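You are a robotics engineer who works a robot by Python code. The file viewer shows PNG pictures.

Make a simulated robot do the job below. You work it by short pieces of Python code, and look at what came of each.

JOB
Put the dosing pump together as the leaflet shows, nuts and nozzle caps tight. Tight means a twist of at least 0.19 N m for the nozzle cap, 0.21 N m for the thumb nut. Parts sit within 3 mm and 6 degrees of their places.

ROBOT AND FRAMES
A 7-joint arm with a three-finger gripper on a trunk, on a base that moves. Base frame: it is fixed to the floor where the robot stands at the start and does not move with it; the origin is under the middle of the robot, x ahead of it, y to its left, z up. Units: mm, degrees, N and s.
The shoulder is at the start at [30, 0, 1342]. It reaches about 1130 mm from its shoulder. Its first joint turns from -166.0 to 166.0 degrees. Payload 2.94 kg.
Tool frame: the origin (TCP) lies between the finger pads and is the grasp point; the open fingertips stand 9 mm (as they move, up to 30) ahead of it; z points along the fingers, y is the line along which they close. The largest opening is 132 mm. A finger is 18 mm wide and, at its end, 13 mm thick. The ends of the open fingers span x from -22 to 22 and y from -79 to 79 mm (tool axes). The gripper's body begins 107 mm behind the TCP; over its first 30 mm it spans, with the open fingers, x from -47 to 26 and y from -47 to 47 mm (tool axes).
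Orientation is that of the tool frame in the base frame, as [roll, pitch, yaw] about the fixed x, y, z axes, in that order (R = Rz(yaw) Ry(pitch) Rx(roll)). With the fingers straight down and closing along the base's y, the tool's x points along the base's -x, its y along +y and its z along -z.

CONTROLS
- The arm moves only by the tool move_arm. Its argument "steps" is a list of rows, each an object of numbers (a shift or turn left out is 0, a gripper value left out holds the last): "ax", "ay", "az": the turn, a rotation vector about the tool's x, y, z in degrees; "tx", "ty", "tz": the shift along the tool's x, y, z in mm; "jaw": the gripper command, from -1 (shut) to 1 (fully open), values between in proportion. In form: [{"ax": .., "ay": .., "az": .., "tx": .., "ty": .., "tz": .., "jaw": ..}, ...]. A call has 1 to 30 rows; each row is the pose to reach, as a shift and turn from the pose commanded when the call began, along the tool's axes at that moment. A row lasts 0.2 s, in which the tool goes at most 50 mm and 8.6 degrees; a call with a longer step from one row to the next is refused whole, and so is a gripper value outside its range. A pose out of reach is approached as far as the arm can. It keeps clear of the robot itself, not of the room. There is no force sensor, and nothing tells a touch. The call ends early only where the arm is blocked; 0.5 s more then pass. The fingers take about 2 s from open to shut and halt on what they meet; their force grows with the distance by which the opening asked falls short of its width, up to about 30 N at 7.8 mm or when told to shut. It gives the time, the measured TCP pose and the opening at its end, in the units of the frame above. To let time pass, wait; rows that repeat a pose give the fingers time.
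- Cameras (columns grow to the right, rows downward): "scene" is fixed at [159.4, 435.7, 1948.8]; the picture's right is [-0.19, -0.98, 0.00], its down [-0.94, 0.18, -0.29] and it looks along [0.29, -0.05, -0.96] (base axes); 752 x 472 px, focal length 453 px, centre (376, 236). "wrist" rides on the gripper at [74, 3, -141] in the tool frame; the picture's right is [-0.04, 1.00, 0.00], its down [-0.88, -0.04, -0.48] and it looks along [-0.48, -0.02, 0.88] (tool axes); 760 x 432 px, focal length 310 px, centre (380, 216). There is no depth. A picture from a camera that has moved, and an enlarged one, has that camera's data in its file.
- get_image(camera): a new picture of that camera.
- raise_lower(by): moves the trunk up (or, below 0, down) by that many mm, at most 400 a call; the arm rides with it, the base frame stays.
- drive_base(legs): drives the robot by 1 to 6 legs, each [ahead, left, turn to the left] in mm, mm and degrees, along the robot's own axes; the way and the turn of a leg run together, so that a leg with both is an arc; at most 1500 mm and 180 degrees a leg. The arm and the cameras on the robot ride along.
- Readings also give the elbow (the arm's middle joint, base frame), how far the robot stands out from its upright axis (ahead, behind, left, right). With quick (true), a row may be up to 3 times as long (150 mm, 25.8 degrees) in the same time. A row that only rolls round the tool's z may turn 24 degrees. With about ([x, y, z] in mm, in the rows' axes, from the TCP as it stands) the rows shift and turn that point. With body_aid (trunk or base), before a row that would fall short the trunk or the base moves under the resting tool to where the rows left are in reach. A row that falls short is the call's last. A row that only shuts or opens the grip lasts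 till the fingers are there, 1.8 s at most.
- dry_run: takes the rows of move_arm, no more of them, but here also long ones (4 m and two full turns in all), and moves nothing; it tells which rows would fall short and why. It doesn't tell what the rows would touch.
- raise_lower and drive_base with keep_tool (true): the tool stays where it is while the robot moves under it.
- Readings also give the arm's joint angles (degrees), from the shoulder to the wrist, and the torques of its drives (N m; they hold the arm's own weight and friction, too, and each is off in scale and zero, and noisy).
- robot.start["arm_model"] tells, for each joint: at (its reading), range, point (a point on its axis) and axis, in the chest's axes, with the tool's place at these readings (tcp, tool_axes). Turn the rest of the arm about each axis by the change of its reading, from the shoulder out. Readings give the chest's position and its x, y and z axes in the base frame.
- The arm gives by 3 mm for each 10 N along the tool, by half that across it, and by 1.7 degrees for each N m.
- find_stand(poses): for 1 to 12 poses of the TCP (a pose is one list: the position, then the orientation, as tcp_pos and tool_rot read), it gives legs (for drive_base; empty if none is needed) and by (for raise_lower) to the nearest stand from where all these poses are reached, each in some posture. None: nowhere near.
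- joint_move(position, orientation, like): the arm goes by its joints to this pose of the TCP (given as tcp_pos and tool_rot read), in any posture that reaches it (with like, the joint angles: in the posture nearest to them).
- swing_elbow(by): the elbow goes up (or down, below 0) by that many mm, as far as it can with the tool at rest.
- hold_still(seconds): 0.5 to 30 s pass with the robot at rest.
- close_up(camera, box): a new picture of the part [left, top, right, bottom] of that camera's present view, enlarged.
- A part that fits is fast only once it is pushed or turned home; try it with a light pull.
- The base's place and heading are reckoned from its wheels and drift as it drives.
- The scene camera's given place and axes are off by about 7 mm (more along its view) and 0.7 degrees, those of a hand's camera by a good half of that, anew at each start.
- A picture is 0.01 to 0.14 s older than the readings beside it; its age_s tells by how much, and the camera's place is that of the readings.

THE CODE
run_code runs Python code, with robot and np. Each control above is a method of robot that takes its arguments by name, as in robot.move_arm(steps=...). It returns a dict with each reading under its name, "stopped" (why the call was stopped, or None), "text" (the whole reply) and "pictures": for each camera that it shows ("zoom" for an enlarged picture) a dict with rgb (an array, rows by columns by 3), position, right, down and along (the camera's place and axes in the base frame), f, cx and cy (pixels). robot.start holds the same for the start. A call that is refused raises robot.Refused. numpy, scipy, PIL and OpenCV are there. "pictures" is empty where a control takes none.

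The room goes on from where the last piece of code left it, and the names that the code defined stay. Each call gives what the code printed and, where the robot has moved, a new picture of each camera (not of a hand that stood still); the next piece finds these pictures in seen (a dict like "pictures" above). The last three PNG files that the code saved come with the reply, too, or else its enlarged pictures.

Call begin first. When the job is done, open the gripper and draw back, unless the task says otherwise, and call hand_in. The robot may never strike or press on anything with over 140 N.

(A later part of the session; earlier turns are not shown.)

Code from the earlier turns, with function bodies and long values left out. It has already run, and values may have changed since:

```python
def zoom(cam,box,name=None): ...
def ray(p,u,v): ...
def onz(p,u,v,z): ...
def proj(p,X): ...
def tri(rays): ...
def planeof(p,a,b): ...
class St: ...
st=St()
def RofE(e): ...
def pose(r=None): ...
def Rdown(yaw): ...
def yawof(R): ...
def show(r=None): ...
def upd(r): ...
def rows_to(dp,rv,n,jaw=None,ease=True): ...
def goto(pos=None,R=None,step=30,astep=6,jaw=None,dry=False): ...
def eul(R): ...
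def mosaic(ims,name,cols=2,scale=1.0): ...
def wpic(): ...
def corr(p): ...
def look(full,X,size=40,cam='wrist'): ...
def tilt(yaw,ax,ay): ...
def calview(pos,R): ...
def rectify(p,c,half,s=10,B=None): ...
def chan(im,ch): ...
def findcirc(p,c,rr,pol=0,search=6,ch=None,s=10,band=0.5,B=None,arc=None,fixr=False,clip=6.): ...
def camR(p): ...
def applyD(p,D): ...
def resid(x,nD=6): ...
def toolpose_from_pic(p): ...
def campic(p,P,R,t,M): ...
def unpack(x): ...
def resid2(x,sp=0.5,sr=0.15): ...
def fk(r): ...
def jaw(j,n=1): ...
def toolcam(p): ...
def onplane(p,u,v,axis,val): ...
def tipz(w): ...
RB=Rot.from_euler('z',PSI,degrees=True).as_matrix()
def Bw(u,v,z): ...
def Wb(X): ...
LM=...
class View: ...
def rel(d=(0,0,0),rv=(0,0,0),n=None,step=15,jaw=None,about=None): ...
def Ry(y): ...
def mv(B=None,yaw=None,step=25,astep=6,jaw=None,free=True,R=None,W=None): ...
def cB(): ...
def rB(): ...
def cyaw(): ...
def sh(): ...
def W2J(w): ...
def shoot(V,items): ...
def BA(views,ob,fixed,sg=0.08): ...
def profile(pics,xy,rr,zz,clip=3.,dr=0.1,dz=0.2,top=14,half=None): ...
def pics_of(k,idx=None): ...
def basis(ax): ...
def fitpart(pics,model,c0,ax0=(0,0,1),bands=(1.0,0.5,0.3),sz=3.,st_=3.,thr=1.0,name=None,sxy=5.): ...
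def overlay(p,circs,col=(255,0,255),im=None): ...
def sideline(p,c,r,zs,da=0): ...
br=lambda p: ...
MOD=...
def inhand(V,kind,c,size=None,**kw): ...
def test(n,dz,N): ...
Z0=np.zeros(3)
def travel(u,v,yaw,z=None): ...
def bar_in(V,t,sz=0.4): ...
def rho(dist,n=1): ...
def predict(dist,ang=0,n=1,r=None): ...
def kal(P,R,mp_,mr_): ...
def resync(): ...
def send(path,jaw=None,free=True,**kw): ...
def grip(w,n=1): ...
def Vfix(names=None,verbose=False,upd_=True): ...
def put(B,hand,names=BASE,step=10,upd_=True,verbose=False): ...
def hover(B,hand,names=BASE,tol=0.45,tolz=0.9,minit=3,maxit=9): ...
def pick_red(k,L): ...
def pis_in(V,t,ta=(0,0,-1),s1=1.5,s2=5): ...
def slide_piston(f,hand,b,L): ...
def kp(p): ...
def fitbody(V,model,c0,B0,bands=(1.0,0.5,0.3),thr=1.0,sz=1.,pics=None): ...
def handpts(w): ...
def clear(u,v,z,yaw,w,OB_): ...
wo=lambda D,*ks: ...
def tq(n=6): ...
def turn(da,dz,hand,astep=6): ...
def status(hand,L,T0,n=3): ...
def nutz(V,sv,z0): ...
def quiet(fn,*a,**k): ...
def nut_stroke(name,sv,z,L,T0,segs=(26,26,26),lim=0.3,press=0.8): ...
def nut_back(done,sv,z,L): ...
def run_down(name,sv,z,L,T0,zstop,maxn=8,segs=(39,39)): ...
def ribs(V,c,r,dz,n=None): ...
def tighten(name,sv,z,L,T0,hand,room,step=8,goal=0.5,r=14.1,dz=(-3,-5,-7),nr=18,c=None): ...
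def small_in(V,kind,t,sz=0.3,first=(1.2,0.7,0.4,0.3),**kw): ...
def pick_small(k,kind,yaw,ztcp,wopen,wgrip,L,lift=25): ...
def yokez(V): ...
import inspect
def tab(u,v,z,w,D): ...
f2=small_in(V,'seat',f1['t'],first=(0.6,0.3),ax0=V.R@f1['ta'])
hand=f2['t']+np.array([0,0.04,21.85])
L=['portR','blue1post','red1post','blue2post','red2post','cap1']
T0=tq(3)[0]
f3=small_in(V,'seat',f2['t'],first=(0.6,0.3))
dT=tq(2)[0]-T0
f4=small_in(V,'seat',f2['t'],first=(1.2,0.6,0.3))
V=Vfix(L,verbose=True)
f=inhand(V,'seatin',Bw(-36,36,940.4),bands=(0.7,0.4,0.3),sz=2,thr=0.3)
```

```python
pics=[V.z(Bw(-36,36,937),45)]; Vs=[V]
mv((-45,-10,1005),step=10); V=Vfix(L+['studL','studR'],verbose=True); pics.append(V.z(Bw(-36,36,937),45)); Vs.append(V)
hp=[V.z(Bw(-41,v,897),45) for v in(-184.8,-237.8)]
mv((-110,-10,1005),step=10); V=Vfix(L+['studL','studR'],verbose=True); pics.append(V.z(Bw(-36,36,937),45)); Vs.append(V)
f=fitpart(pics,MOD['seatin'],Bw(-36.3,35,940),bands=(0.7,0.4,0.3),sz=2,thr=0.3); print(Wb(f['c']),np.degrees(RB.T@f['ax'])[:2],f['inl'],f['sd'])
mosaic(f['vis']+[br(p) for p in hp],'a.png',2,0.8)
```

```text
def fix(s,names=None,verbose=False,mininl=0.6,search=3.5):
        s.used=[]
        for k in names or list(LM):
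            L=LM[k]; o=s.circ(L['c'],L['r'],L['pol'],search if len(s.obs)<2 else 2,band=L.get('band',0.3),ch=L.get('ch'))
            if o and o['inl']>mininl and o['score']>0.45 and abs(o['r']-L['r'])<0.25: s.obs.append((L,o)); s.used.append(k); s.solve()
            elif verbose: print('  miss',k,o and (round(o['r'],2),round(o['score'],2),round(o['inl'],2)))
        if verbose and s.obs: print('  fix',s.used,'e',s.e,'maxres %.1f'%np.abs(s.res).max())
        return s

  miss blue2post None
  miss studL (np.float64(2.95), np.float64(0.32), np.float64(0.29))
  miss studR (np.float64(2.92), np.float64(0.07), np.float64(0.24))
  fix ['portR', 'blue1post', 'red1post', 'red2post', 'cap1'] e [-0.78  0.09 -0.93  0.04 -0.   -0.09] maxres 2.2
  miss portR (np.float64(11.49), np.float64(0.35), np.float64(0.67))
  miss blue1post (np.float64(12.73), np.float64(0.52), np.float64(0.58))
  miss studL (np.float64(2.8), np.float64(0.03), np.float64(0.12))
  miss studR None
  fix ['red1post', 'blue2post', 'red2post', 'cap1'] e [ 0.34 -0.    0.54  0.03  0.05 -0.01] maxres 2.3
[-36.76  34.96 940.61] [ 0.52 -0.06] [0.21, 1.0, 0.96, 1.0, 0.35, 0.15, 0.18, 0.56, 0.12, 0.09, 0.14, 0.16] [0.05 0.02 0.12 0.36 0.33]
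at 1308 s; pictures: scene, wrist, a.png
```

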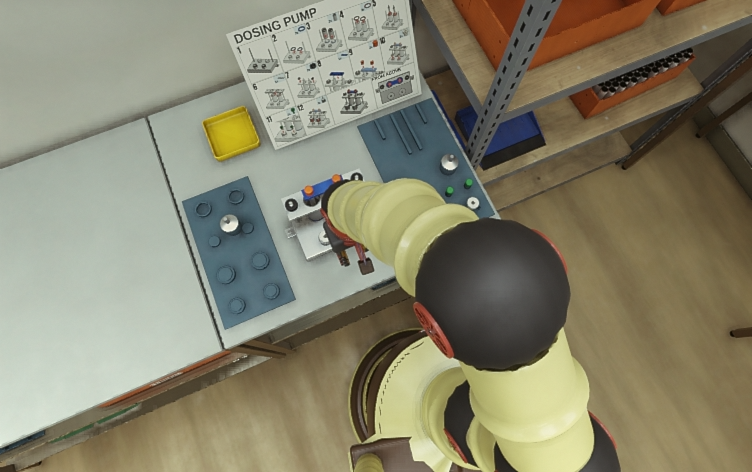

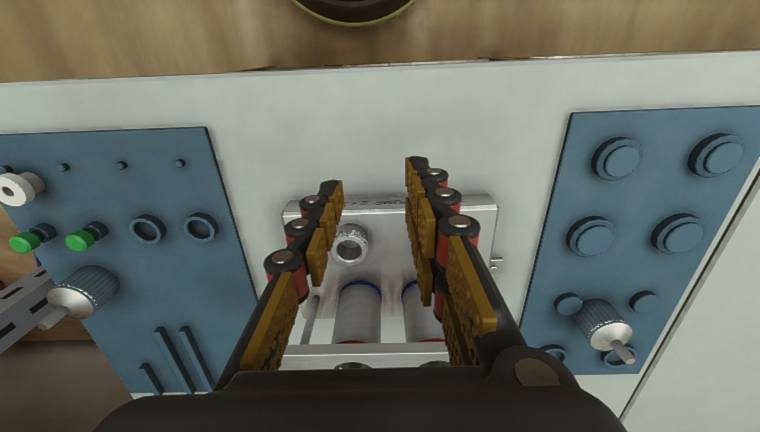

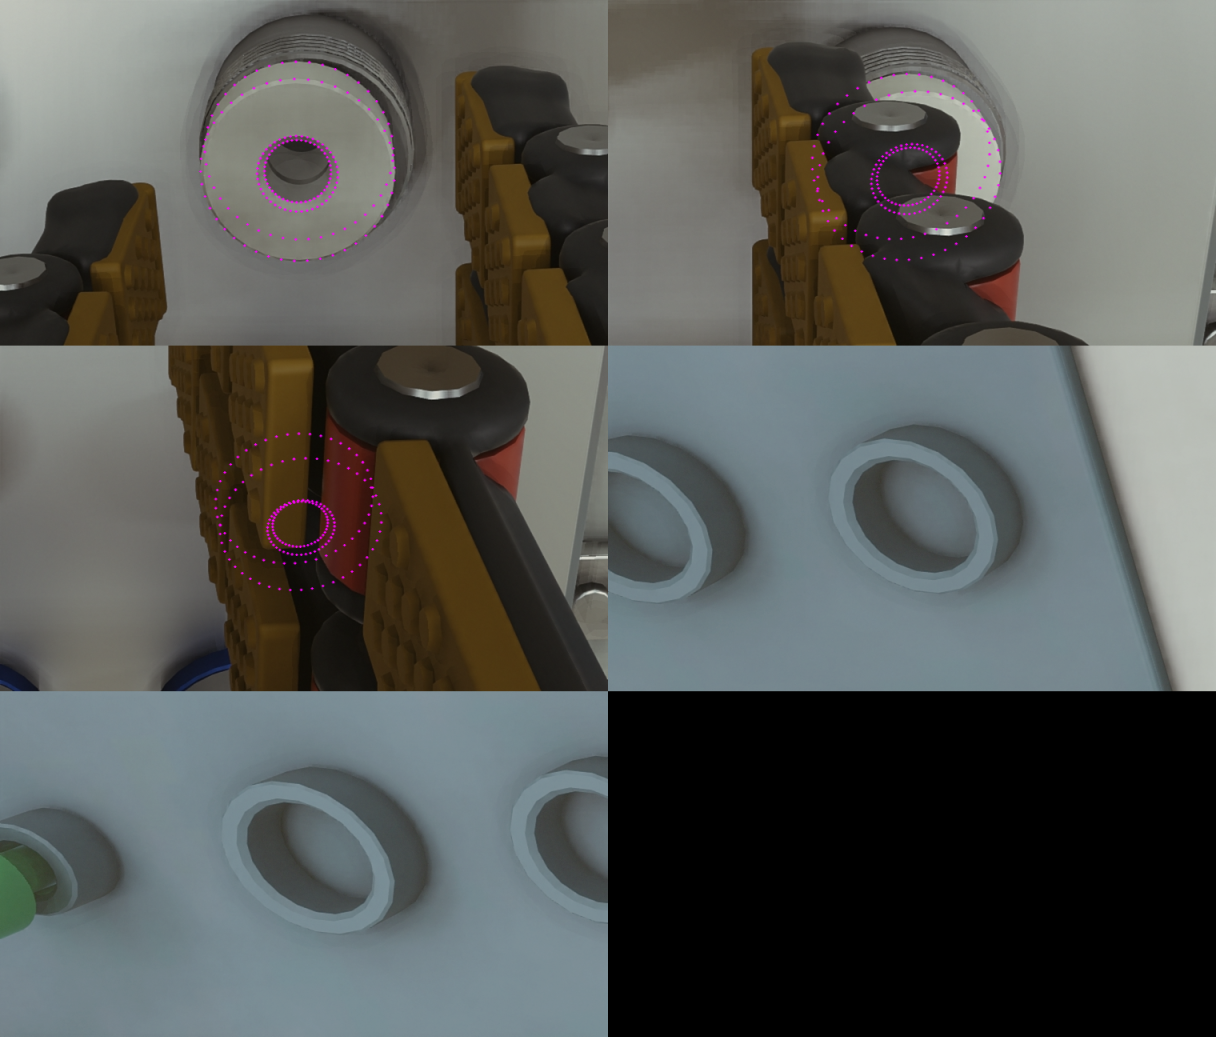

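```python
def seatpos(V,v,z=940.4,u=-36):
    p=V.z(Bw(u,v,z-3),45); m=[dict(r=4.8,dz=-0.5,pol=0,arc=[(110,250)]),dict(r=13.98,dz=0,pol=0,arc=[(95,265)]),dict(r=14,dz=-7.85,pol=-1,arc=[(-75,75)])]
    f=fitpart([p],m,Bw(u,v,z),bands=(1.3,0.7,0.4,0.3),sz=0.2,st_=0.5,thr=0.3); print('seat',Wb(f['c']),np.degrees(RB.T@f['ax'])[:2],f['inl']); return f
mv((-45,36,1005),step=12); 
hs=np.array([-0.5,0.64,23.0])
V=hover((-36,36,941.2),hs,L,tol=0.3,tolz=0.6,minit=4,maxit=12); f=seatpos(V,35.2)
grip(26); V=Vfix(L,upd_=False); print(Wb(V.P+V.R@hs),st.r['gripper_width']); f1=seatpos(V,35.7)
grip(36); V=Vfix(L,upd_=False); print(Wb(V.P+V.R@hs)); f2=seatpos(V,35.7)
mosaic(f['vis']+f1['vis']+f2['vis'],'a.png',2,0.7)
```

```text
at [-37.51  36.35 949.67] err [-1.51  0.35 -0.53] e [-0.82  0.21 -0.31] tilt [-0.18 -0.1 ] n 5 w 37.9 tq [-0.26, -28.48, -20.1, -12.71, -0.11, -0.09, -0.22]
at [-36.14  35.96 948.13] err [-0.14 -0.04  0.93] e [-0.58  0.1   0.48] tilt [-0.14 -0.08] n 5 w 37.9 tq [-0.74, -30.23, -20.18, -12.53, -0.21, -0.06, -0.16]
at [-35.11  35.78 943.74] err [ 0.89 -0.22 -0.46] e [ 0.33 -0.1  -0.05] tilt [-0.17 -0.1 ] n 5 w 37.9 tq [-0.84, -30.09, -19.85, -12.15, -0.18, -0.03, -0.18]
at [-36.32  36.38 942.24] err [-0.32  0.38  1.04] e [-0.04  0.24  0.75] tilt [-0.13 -0.11] n 5 w 37.9 tq [-1.01, -29.84, -19.9, -12.22, 0.0, -0.05, -0.19]
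at [-35.91  35.39 941.71] err [ 0.09 -0.61  0.51] e [ 0.03 -0.29  0.96] tilt [-0.1  -0.08] n 5 w 37.9 tq [-1.02, -29.35, -19.92, -12.24, -0.13, 0.21, -0.27]
at [-35.54  35.58 940.53] err [ 0.46 -0.42 -0.67] e [ 0.38 -0.54  0.2 ] tilt [-0.12 -0.09] n 5 w 37.9 tq [-0.79, -28.82, -19.61, -12.38, -0.16, 0.01, -0.13]
at [-36.59  36.32 941.21] err [-0.59  0.32  0.01] e [-0.17 -0.15  0.16] tilt [-0.11 -0.1 ] n 5 w 37.9 tq [-0.62, -29.22, -20.2, -12.38, -0.03, 0.1, -0.26]
at [-36.55  36.32 941.56] err [-0.55  0.32  0.36] e [-0.56  0.14  0.39] tilt [-0.11 -0.08] n 5 w 37.9 tq [-0.47, -29.15, -19.82, -12.32, -0.09, 0.08, -0.22]
at [-35.84  35.04 941.52] err [ 0.16 -0.96  0.32] e [-0.33 -0.6   0.52] tilt [-0.03 -0.04] n 2 w 37.9 tq [-0.58, -29.83, -19.99, -12.17, -0.2, 0.12, -0.25]
at [-35.76  35.52 940.61] err [ 0.24 -0.48 -0.59] e [-0.06 -0.82 -0.07] tilt [-0.11 -0.08] n 5 w 37.9 tq [-0.84, -29.58, -19.8, -12.01, -0.21, -0.04, -0.17]
at [-36.12  35.92 941.23] err [-0.12 -0.08  0.03] e [-0.14 -0.68 -0.03] tilt [-0.12 -0.1 ] n 5 w 37.9 tq [-1.12, -29.59, -20.06, -11.94, -0.15, 0.13, -0.17]
seat [-36.67  34.97 940.38] [0.3  0.02] [1.0, 0.25, 1.0]
[-36.45  36.19 942.14] 26.4
seat [-36.68  36.16 940.54] [-0.01 -0.03] [1.0, 0.54, 0.9]
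[-35.53  36.58 942.07]
seat [-35.52  36.15 940.37] [ 0.37 -0.02] [1.0, 0.21, 1.0]
at 1318 s; pictures: scene, wrist, a.png
```

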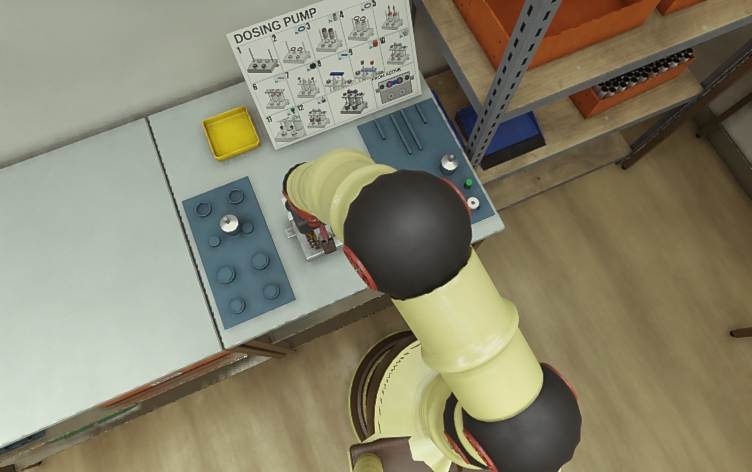

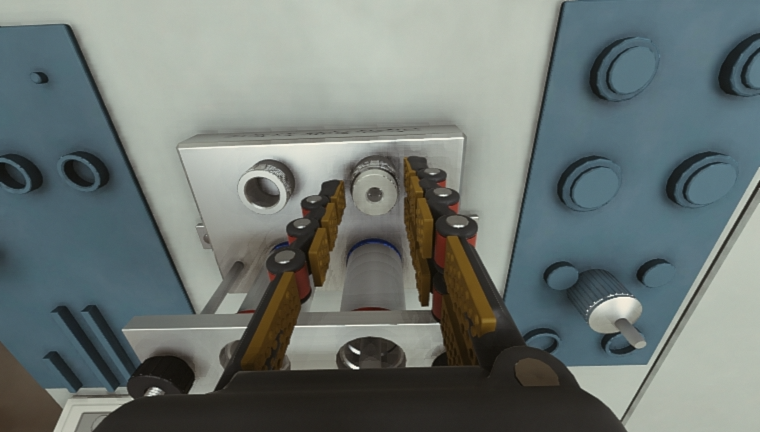

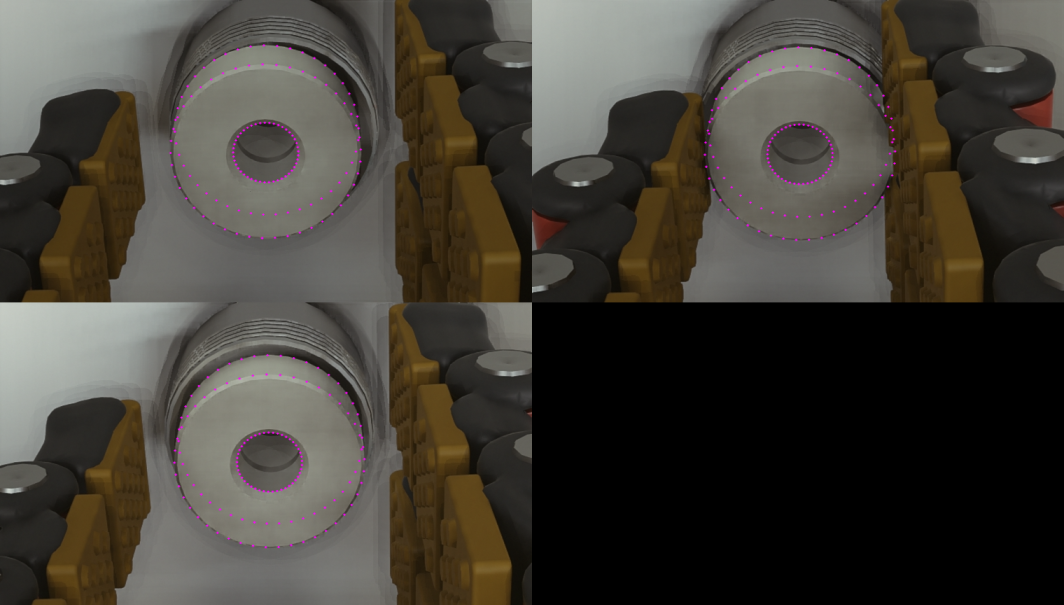

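```python
seatL=np.array([-35.52,36.15,940.37])
obsH={'hA':[],'hB':[],'sL':[]}
def lookH(V):
    for k,c0,rr,pol in (('hA',(-41,-184.8,896),(9,12.5),1),('hB',(-41,-237.8,896),(9,12.5),1),('sL',(seatL[0],seatL[1],939.9),(4.4,5.2),1)):
        o=V.circ(Bw(*c0),rr,pol,3,band=0.35)
        if o: print(k,Wb(o['c']),round(o['r'],2),round(o['score'],2),round(o['inl'],2)); obsH[k].append((V.P.copy(),o))
mv(cB()+[0,0,40],step=8); V=Vfix(L,verbose=True); lookH(V)
L2=['portR','blue1post','red1post','cap1','cap2','gr1','gr2','seat2']
mv((-45,-70,1010),step=15); V=Vfix(L2,verbose=True); lookH(V)
mv((-60,-140,1000),step=15); V=Vfix(L2,verbose=True); lookH(V)
mv((-90,-215,1000),step=15); V=Vfix(L2,verbose=True); lookH(V)
mosaic([o['vis'] for k in obsH for _,o in obsH[k]],'a.png',4,0.7)
```

```text
fix ['portR', 'blue1post', 'red1post', 'blue2post', 'red2post', 'cap1'] e [-0.84 -0.11  0.03  0.07 -0.   -0.03] maxres 2.5
hA [ -41.28 -184.55  896.  ] 10.7 0.96 0.94
hB [ -41.27 -237.52  896.  ] 10.67 0.97 0.93
sL [-35.51  36.14 939.9 ] 4.78 0.99 1.0
  miss portR (np.float64(11.58), np.float64(0.27), np.float64(0.32))
  miss blue1post (np.float64(12.77), np.float64(0.57), np.float64(0.6))
  miss red1post (np.float64(15.74), np.float64(0.53), np.float64(0.54))
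  miss cap1 (np.float64(4.09), np.float64(0.51), np.float64(0.57))
  miss cap2 (np.float64(4.03), np.float64(0.44), np.float64(0.74))
  miss gr2 (np.float64(7.03), np.float64(0.43), np.float64(0.57))
  fix ['gr1', 'seat2'] e [-0.49 -0.16 -0.65  0.09  0.02 -0.06] maxres 0.2
hA [ -40.73 -184.98  896.  ] 11.69 0.83 1.0
hB [ -40.76 -238.03  896.  ] 11.7 0.87 1.0
sL [-35.45  36.   939.9 ] 4.74 1.0 1.0
  miss blue1post None
  miss red1post None
  miss cap1 None
  fix ['portR', 'cap2', 'gr1', 'gr2', 'seat2'] e [-0.3  -0.34 -0.38  0.09  0.04 -0.03] maxres 0.2
hA [ -40.79 -184.92  896.  ] 11.69 0.64 0.72
hB [ -40.78 -237.97  896.  ] 11.69 0.87 1.0
sL [-35.49  36.59 939.9 ] 4.77 1.0 1.0
  miss blue1post None
  miss red1post None
  miss cap1 None
  miss cap2 (np.float64(3.97), np.float64(0.3), np.float64(0.41))
  miss gr1 (np.float64(6.95), np.float64(0.33), np.float64(0.46))
  fix ['portR', 'gr2', 'seat2'] e [-0.13 -0.64  0.21 -0.09  0.04 -0.04] maxres 4.0
hA [ -40.94 -185.05  896.  ] 11.33 0.29 0.38
hB [ -41.35 -237.59  896.  ] 10.66 0.7 0.67
sL [-35.69  36.31 939.9 ] 4.72 0.99 0.8
at 1325 s; pictures: scene, wrist, a.png
```

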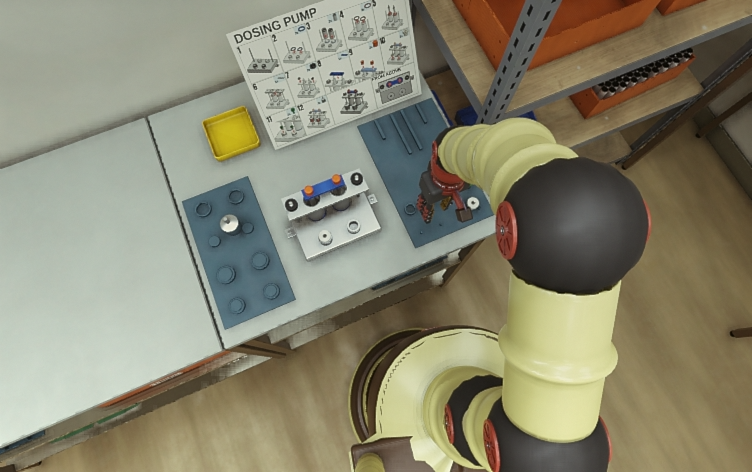

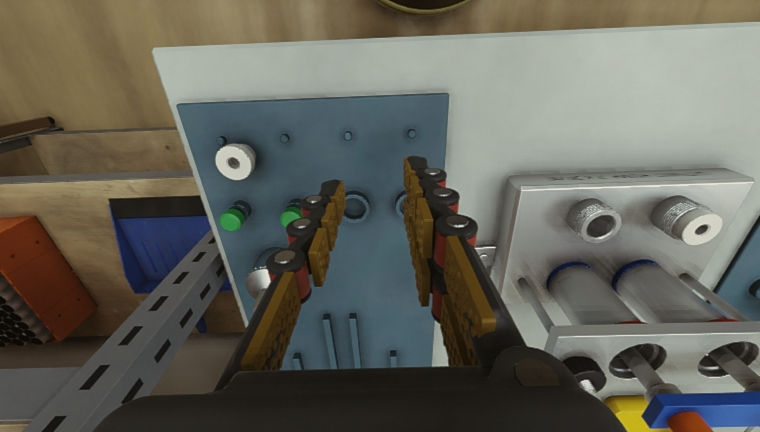

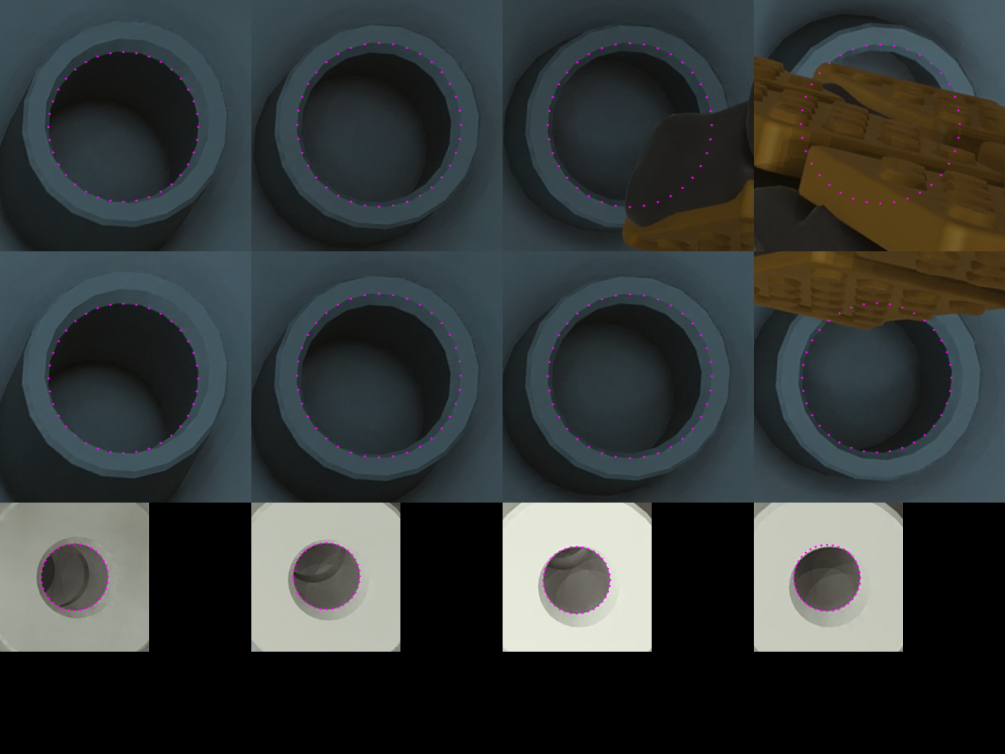

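```python
LM['hA']=dict(c=Bw(-41.1,-184.8,895.7),r=10.68,pol=1,ch=None,s=0.2,band=0.3)
LM['hB']=dict(c=Bw(-41.1,-237.8,895.7),r=10.68,pol=1,ch=None,s=0.2,band=0.3)
LM['sL']=dict(c=Bw(-35.5,36.15,940.1),r=4.77,pol=1,ch=None,s=0.1,band=0.3)
del LM['portL']
Lm=['gr1','gr2','cap2','hB','hA']
c=Wb(LM['seat2']['c']); mv((c[0],c[1],1000),step=15); grip(40)
V=put((c[0],c[1],957),Z0,['seat2']+Lm,step=15); print(V.used)
V=hover((c[0],c[1],932),Z0,['seat2']+Lm,tol=0.45,tolz=0.6,minit=3); f0=inhand(V,'seat',Bw(*c),bands=(0.6,0.3),sz=0.3,thr=0.5)
grip(18); sh(); V=Vfix(Lm,upd_=False); t=V.R.T@(Bw(*c)-V.P); t[1]=0.3; f1=small_in(V,'seat',t,first=(1.2,0.6,0.3))
mv(cB()+[0,0,25],step=5); V=Vfix(Lm); f2=small_in(V,'seat',f1['t'],first=(0.6,0.3),ax0=V.R@f1['ta']); del LM['seat2']
mosaic(f0['vis']+f1['vis']+f2['vis'],'a.png',2,0.7)
```

```text
at [ -91.76 -329.98  956.46] err [ 0.51 -0.92 -0.54] e [ 0.25 -0.44 -0.26] tilt [0.04 0.16] n 5 w 40.6 tq [-0.67, -30.74, -19.93, -11.89, -0.14, -0.02, -0.32]
['seat2', 'gr2', 'cap2', 'hB', 'hA']
at [ -92.99 -328.15  939.35] err [-0.72  0.91  1.35] e [-0.44  0.54  0.84] tilt [0.09 0.12] n 4 w 40.6 tq [-1.11, -31.23, -19.63, -10.73, -0.09, 0.01, -0.2]
at [ -92.21 -329.48  935.08] err [ 0.07 -0.42  0.08] e [-0.21  0.01  0.56] tilt [0.07 0.14] n 4 w 40.6 tq [-0.63, -31.23, -19.42, -11.27, -0.17, -0.05, -0.27]
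at [ -91.68 -329.76  932.92] err [ 0.6  -0.7   0.92] e [ 0.33 -0.53  1.03] tilt [0.09 0.18] n 4 w 40.6 tq [-0.97, -31.76, -19.47, -10.92, -0.15, 0.05, -0.22]
at [ -92.24 -328.97  932.39] err [0.04 0.09 0.39] e [ 0.27 -0.33  1.07] tilt [0.12 0.11] n 4 w 40.6 tq [-0.86, -31.23, -19.73, -11.58, -0.22, 0.0, -0.16]
seat B [ -92.33 -329.03  908.89] tilt [ 0.44 -0.07] | tool [ 0.14 -0.1  23.5 ] tilt [-0.56  0.04] inl [0.82, 1.0, 1.0, 0.92] sd [0.07 0.03 0.17 0.32 0.16]
cmd [ -92.51 -328.65  931.3 ] 0.1 read-cmd [ 0.62 -0.55  0.1 ] rot [-0.02  0.09  0.05] w 26.2 J7 -33.1 tq [-0.77, -30.82, -19.72, -11.68, -0.12, 0.06, -0.22]
seat B [ -92.32 -327.99  909.15] tilt [ 0.43 -0.12] | tool [ 0.02  0.61 22.64] tilt [-0.47  0.05] inl [0.64, 0.83, 1.0, 0.78] sd [0.08 0.03 0.19 0.36 0.17]
seat B [ -93.15 -327.66  934.37] tilt [ 0.52 -0.14] | tool [ 0.08  0.62 22.5 ] tilt [-0.49  0.03] inl [0.6, 1.0, 1.0, 0.72] sd [0.08 0.03 0.19 0.36 0.16]
at 1335 s; pictures: scene, wrist, a.png
```

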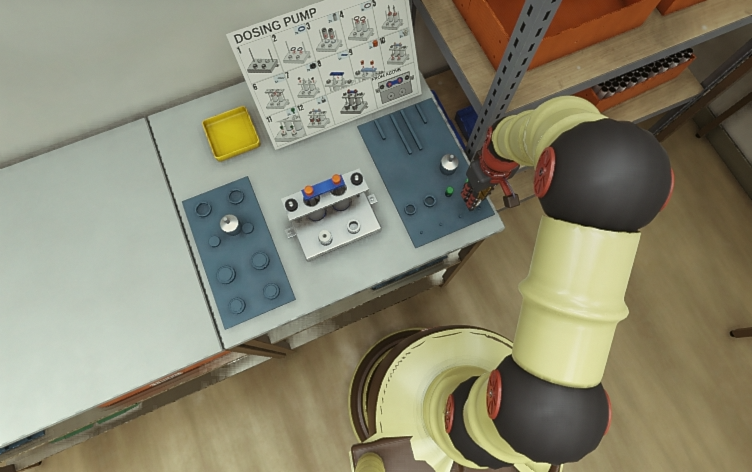

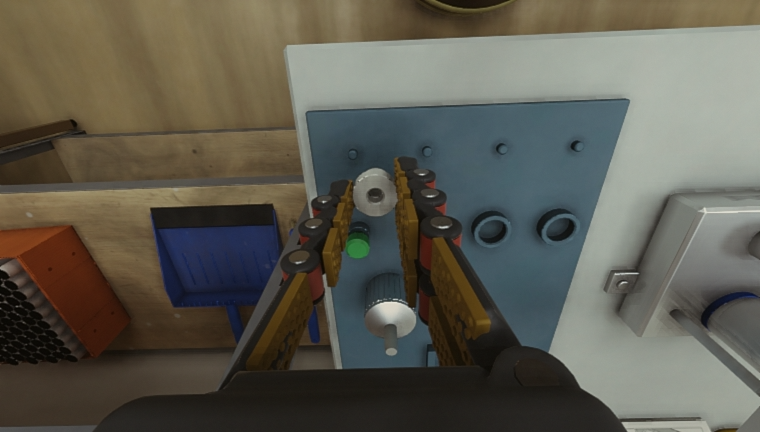

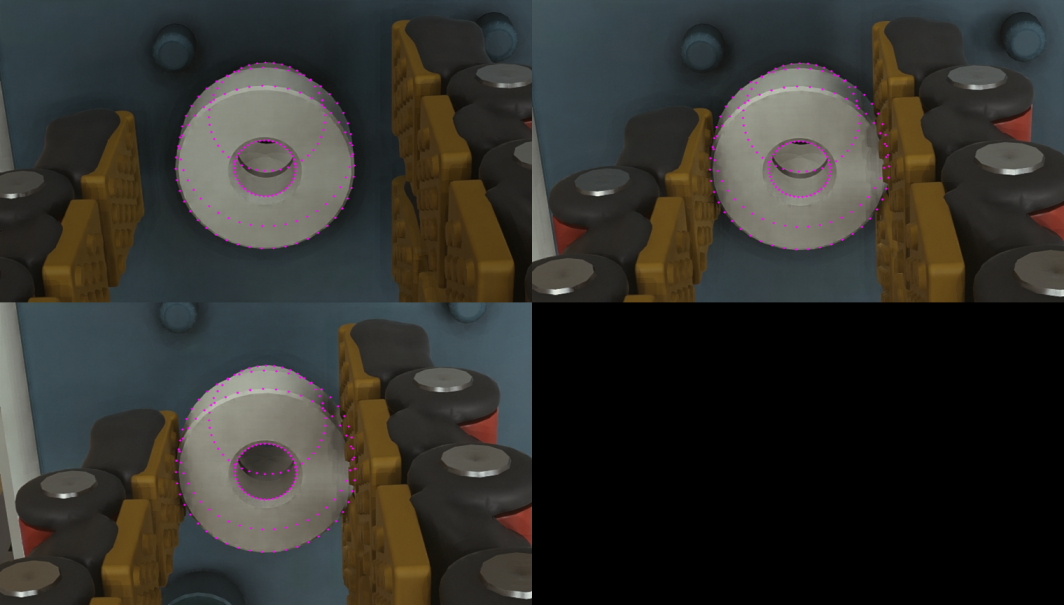

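```python
hand=np.array([0.05,0.62,22.7+21.85])
mv((-95,-325,1050),step=15); mv((-70,-36,1050),step=25)
L=['sL','hA','hB','blue1post','red1post','cap1','gr1','gr2','cap2']
V=put((-36,-36,975),hand,['portR']+L,step=12,verbose=True); V2=Vfix(L,upd_=False); print(Wb(V2.P+V2.R@hand))
V=put((-36,-36,950),hand,L,step=10,verbose=True)
V=hover((-36,-36,934.8),hand,L,tol=0.4,tolz=0.8,minit=3)
T0=tq(3)[0]
if np.hypot(*V.err[:2])<0.45:
    for z in (931,927.5,924,920.5,918.5,917):
        V=put((-36,-36,z),hand,L,upd_=False); dT=tq(1)[0]-T0; print(z,'dT',dT)
        if V.err[2]>2.2 or dT[1]>2.5: break
mosaic([br(V.z(Bw(-36,-36,935),80))],'a.png',1,1)
```

```text
miss blue1post (np.float64(12.77), np.float64(0.6), np.float64(0.57))
  miss gr2 (np.float64(7.09), np.float64(0.39), np.float64(0.63))
  miss cap2 (np.float64(4.01), np.float64(0.39), np.float64(0.63))
  fix ['portR', 'sL', 'hA', 'hB', 'red1post', 'cap1', 'gr1'] e [-0.54 -0.36  0.6   0.07  0.1  -0.05] maxres 2.3
at [-35.84 -35.   974.82] err [ 0.16  1.   -0.18] e [ 0.09  0.35 -0.06] tilt [-0.1   0.05] n 7 w 26.2 tq [-1.11, -27.3, -19.28, -13.64, -0.07, 0.01, -0.28]
[-35.8  -35.07 974.86]
  miss gr2 None
  miss cap2 (np.float64(4.16), np.float64(0.26), np.float64(0.67))
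  fix ['sL', 'hA', 'hB', 'blue1post', 'red1post', 'cap1', 'gr1'] e [0.26 0.32 0.28 0.04 0.05 0.05] maxres 2.3
at [-37.13 -36.05 950.98] err [-1.13 -0.05  0.98] e [-0.63 -0.02  0.56] tilt [-0.08  0.07] n 7 w 26.2 tq [-1.21, -27.66, -20.24, -13.57, -0.15, 0.15, -0.19]
at [-35.33 -34.8  939.62] err [ 0.67  1.2  -1.18] e [ 0.42  0.86 -0.75] tilt [-0.14  0.02] n 6 w 26.2 tq [-0.22, -28.85, -19.2, -12.13, -0.06, -0.02, -0.27]
at [-36.62 -36.13 939.05] err [-0.62 -0.13  1.25] e [-0.24  0.4   0.49] tilt [-0.07  0.08] n 7 w 26.2 tq [-0.76, -28.81, -19.79, -12.33, -0.21, -0.07, -0.1]
at [-36.08 -36.67 933.62] err [-0.08 -0.67 -1.18] e [-0.16 -0.28 -0.61] tilt [-0.16  0.06] n 7 w 26.2 tq [-1.07, -29.35, -19.24, -12.12, -0.12, -0.07, -0.23]
at [-36.26 -36.57 935.1 ] err [-0.26 -0.57  0.3 ] e [-0.34 -0.65 -0.23] tilt [-0.06  0.06] n 7 w 26.2 tq [-0.47, -28.28, -19.9, -12.2, -0.08, 0.1, -0.22]
at [-36.14 -35.78 935.72] err [-0.14  0.22  0.92] e [-0.38 -0.33  0.54] tilt [-0.07  0.07] n 7 w 26.2 tq [-1.38, -27.76, -19.73, -12.75, -0.15, 0.1, -0.23]
at [-36.12 -35.17 935.08] err [-0.12  0.83  0.28] e [-0.41  0.41  0.63] tilt [-0.04  0.05] n 6 w 26.2 tq [-0.81, -27.85, -19.38, -12.72, -0.1, 0.0, -0.29]
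at [-35.88 -35.85 934.4 ] err [ 0.12  0.15 -0.4 ] e [-0.22  0.43  0.16] tilt [-0.07  0.06] n 7 w 26.2 tq [-0.61, -28.52, -19.51, -12.59, -0.14, -0.08, -0.2]
at [-35.81 -35.94 930.89] err [ 0.19  0.06 -0.11] e [-0.13  0.26  0.09] tilt [-0.1   0.06] n 7 w 26.2 tq [-0.96, -29.07, -19.48, -11.57, -0.08, -0.01, -0.24]
931 dT [-0.3  -0.68 -0.18  0.1  -0.1   0.09 -0.01]
at [-36.33 -36.22 927.98] err [-0.33 -0.22  0.48] e [-0.08  0.15  0.06] tilt [-0.06  0.08] n 6 w 26.2 tq [-0.99, -28.5, -19.61, -12.51, -0.2, -0.04, -0.18]
927.5 dT [-0.15 -0.06  0.24 -0.35 -0.03  0.    0.01]
at [-35.59 -35.88 923.66] err [ 0.41  0.12 -0.34] e [-0.05  0.09  0.03] tilt [-0.13  0.06] n 6 w 26.2 tq [-0.79, -29.13, -20.1, -11.47, -0.17, 0.08, -0.26]
924 dT [ 0.17  0.21 -0.46 -0.4   0.05  0.08  0.02]
at [-35.84 -36.6  920.16] err [ 0.16 -0.6  -0.34] e [-0.03  0.06  0.02] tilt [-0.07  0.06] n 4 w 26.2 tq [-1.12, -29.9, -19.53, -11.49, -0.22, -0.03, -0.21]
920.5 dT [-0.4  -0.2   0.14 -0.05 -0.04  0.02  0.  ]
at [-36.14 -36.16 919.47] err [-0.14 -0.16  0.97] e [-0.02  0.03  0.01] tilt [-0.08 -0.01] n 3 w 26.2 tq [-0.87, -29.48, -20.18, -11.87, -0.13, 0.04, -0.24]
918.5 dT [-0.21 -0.75  0.75  0.6   0.01  0.   -0.04]
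at [-35.87 -36.65 918.73] err [ 0.13 -0.65  1.73] e [-0.01  0.02  0.01] tilt [-0.04  0.07] n 4 w 26.2 tq [-0.54, -26.0, -17.76, -11.12, -0.38, -0.18, -0.17]
917 dT [ 0.31  1.88  1.66  0.43 -0.26 -0.3   0.01]
at 1354 s; pictures: scene, wrist, a.png
```

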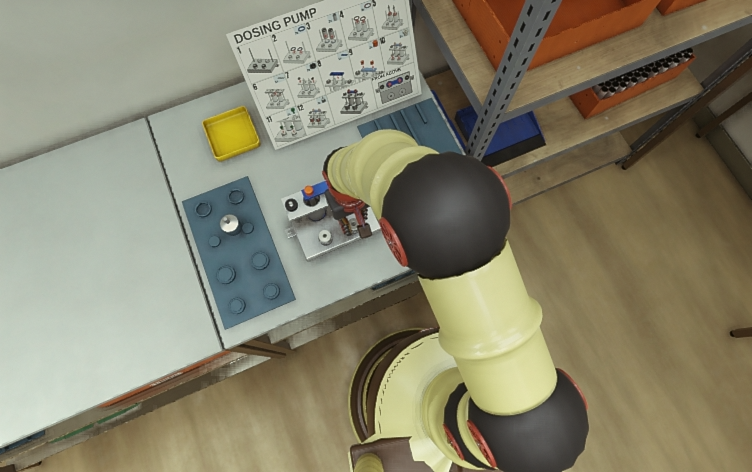

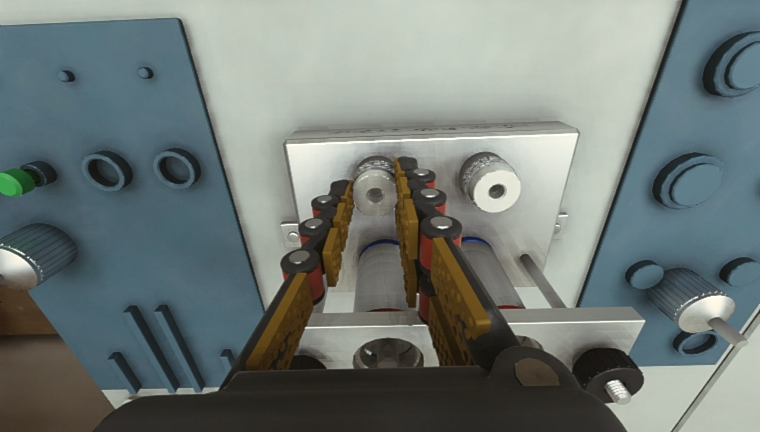

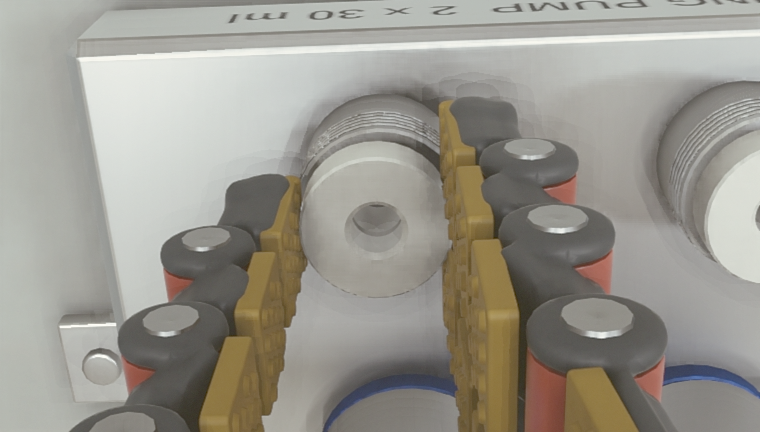

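```python
V=put((-36,-36,915.7),hand,L,upd_=False); print(tq(1)[0]-T0)
V=put((-36,-35.7,917.8),hand,L,upd_=False); print(tq(1)[0]-T0)
grip(37); V=Vfix(L,upd_=False); f=seatpos(V,-36.2); del LM['portR']
mosaic(f['vis'],'a.png',1,1)
```

```text
at [-35.58 -36.94 918.71] err [ 0.42 -0.94  3.01] e [-0.01  0.02  0.01] tilt [-0.02  0.06] n 4 w 26.2 tq [-1.76, -25.71, -15.85, -9.68, 0.14, -0.1, -0.21]
[-1.07  2.99  3.51  2.36  0.23 -0.01  0.05]
at [-35.7  -36.44 918.54] err [ 0.3  -0.74  0.74] e [-0.01  0.01  0.  ] tilt [-0.   -0.02] n 3 w 26.2 tq [-0.98, -27.69, -18.26, -10.99, 0.08, 0.14, -0.27]
[-0.    0.46  1.8   1.48  0.1   0.24 -0.11]
seat [-36.29 -36.09 940.37] [ 0.44 -0.02] [1.0, 0.25, 1.0]
at 1356 s; pictures: scene, wrist, a.png
```

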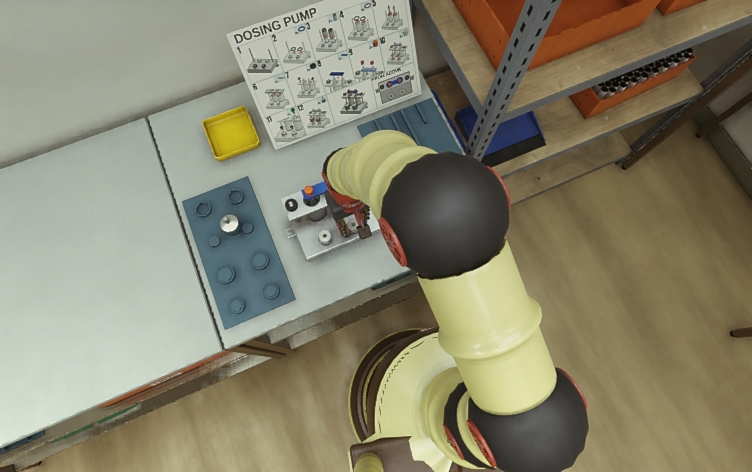

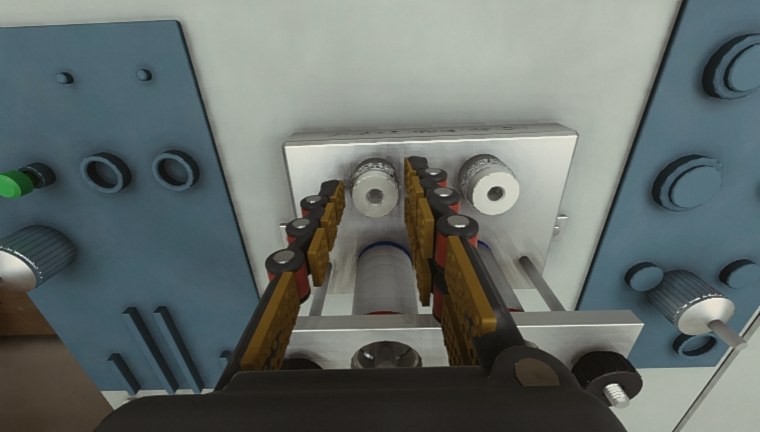

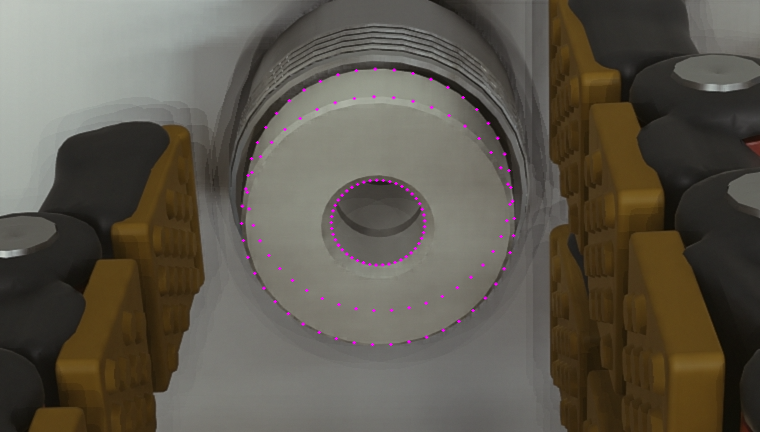

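```python
seatR=np.array([-36.29,-36.09,940.37])
mv(cB()+[0,0,40],step=8); V=Vfix(L); o=V.circ(Bw(seatR[0],seatR[1],940.1),4.77,1,2,band=0.3); print(Wb(o['c']),o['r'],o['inl'])
LM['sR']=dict(c=o['c'],r=4.77,pol=1,ch=None,s=0.1,band=0.3)
mv((-45,-36,1030),step=15)
c=Wb(LM['gr1']['c']); mv((c[0],-200,1030),step=25); grip(30)
Lm=['gr2','cap2','hA','hB','sR']
mv((c[0],-200,965),step=15); V=Vfix(['gr1']+Lm,verbose=True); pa=V.z(Bw(c[0],c[1],903),50); pb=V.z(Bw(c[0],-343.7,903),50)
V=put((c[0],c[1],965),Z0,['gr1']+Lm,step=15); print(V.used)
V=hover((c[0],c[1],935.5),Z0,['gr1']+Lm,tol=0.45,tolz=0.6,minit=3)
G=(-0.5,1,-0.5)
MOD['gr']=[dict(r=6.98,dz=0,pol=-1,ch=(0,1,0)),dict(r=9,dz=-2.1,pol=-1,ch=G,arc=[(110,250)]),dict(r=9,dz=-11.3,pol=-1,ch=G,arc=[(-75,75)])]
f0=inhand(V,'gr',Bw(*c),bands=(0.8,0.5,0.3),sz=0.3,thr=0.5)
mosaic([br(pa),br(pb)]+f0['vis'],'a.png',2,0.8)
```

```text
[-36.37 -36.01 940.1 ] 4.770147221300909 0.9916666666666667
  miss cap2 (np.float64(4.0), np.float64(0.39), np.float64(0.72))
  fix ['gr1', 'gr2', 'hA', 'hB', 'sR'] e [ 0.17 -0.73 -0.73 -0.04  0.04 -0.01] maxres 0.6
at [ -40.65 -291.73  966.47] err [ 0.25 -0.94  1.47] e [ 0.11 -0.4   0.63] tilt [-0.08  0.1 ] n 4 w 30.2 tq [-1.55, -32.47, -21.07, -12.47, -0.25, 0.17, -0.21]
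['gr2', 'cap2', 'hA', 'hB']
at [ -40.45 -291.33  942.2 ] err [ 0.45 -0.54  0.7 ] e [ 0.28 -0.34  0.44] tilt [-0.18  0.16] n 5 w 30.2 tq [-0.97, -33.24, -20.31, -12.24, -0.08, -0.03, -0.24]
at [ -40.63 -289.63  938.84] err [0.27 1.16 0.34] e [0.36 0.65 0.52] tilt [-0.11  0.1 ] n 5 w 30.2 tq [-0.13, -31.96, -20.71, -12.38, -0.04, 0.12, -0.21]
at [ -39.65 -290.68  935.35] err [ 1.25  0.11 -0.15] e [1.16 0.47 0.2 ] tilt [-0.12  0.13] n 5 w 30.2 tq [-0.7, -33.57, -20.94, -11.39, -0.17, 0.0, -0.24]
at [ -41.02 -291.44  934.82] err [-0.12 -0.65 -0.68] e [ 0.78 -0.14 -0.37] tilt [-0.15  0.14] n 5 w 30.2 tq [-0.89, -33.08, -20.66, -12.04, -0.09, 0.11, -0.19]
at [ -40.81 -290.79  935.33] err [ 0.09  0.   -0.17] e [ 0.66 -0.11 -0.41] tilt [-0.14  0.12] n 5 w 30.2 tq [-1.26, -33.01, -20.53, -11.5, -0.07, 0.19, -0.14]
gr B [ -40.83 -290.79  915.1 ] tilt [-0.71 -0.05] | tool [-0.02 -0.05 20.23] tilt [0.85 0.07] inl [0.77, 1.0, 1.0] sd [0.12 0.03 0.22 0.31 0.41]
at 1368 s; pictures: scene, wrist, a.png
```

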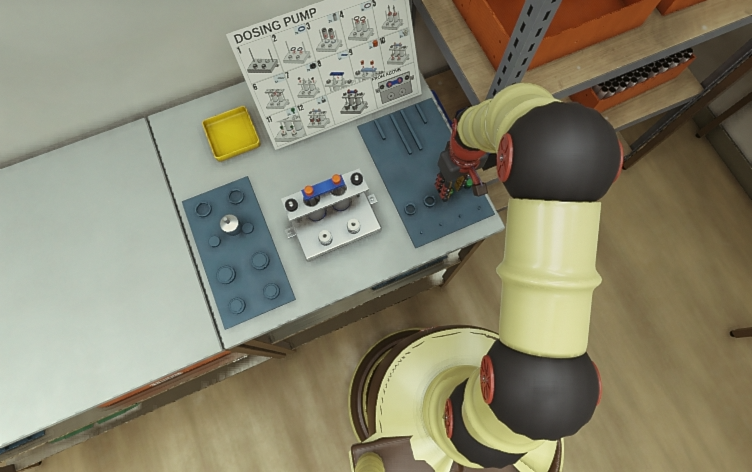

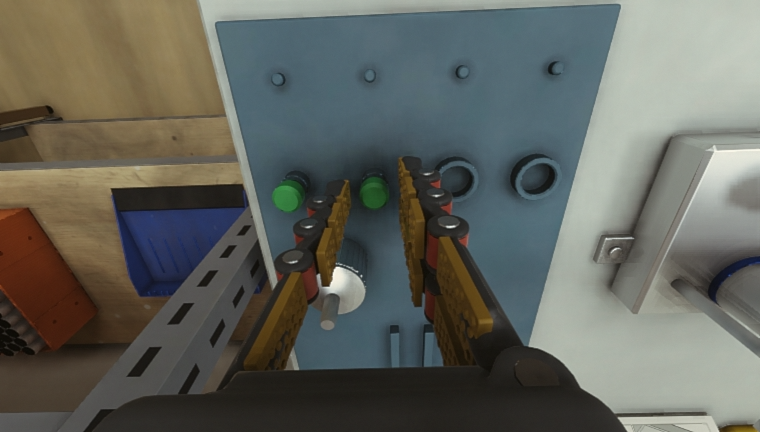

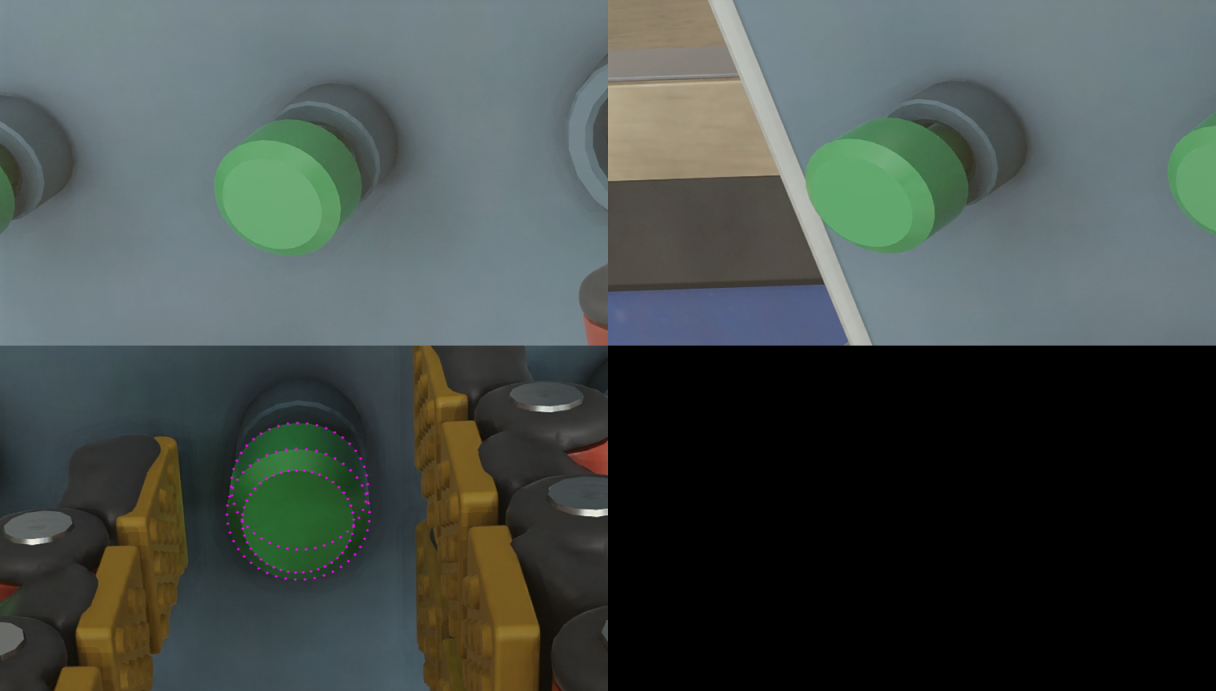

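```python
grip(9); sh(); V=Vfix(Lm,upd_=False); t=V.R.T@(Bw(*c)-V.P); t[1]=0.3; f1=small_in(V,'gr',t,first=(1.2,0.6,0.3))
mv(cB()+[0,0,25],step=5); V=Vfix(Lm); f2=small_in(V,'gr',f1['t'],first=(0.6,0.3)); del LM['gr1']
mosaic(f1['vis']+f2['vis']+[br(V.z(V.P+V.R@(f2['t']+[0,0,12]),45))],'a.png',2,0.8)
```

```text
cmd [ -41.47 -290.68  935.75] 0.1 read-cmd [ 0.92 -0.87 -0.05] rot [-0.21 -0.23  0.01] w 17.4 J7 -26.1 tq [-0.72, -32.68, -20.46, -12.18, -0.24, 0.11, -0.2]
gr B [ -40.97 -290.9   915.07] tilt [-0.55 -0.03] | tool [ 0.12  0.14 20.78] tilt [ 0.48 -0.06] inl [0.69, 0.98, 0.9] sd [0.12 0.03 0.22 0.36 0.42]
gr B [ -41.54 -291.85  940.09] tilt [-0.85 -0.06] | tool [ 0.11  0.14 20.92] tilt [ 0.79 -0.15] inl [0.56, 0.87, 0.8] sd [0.14 0.04 0.24 0.37 0.55]
at 1371 s; pictures: scene, wrist, a.png
```

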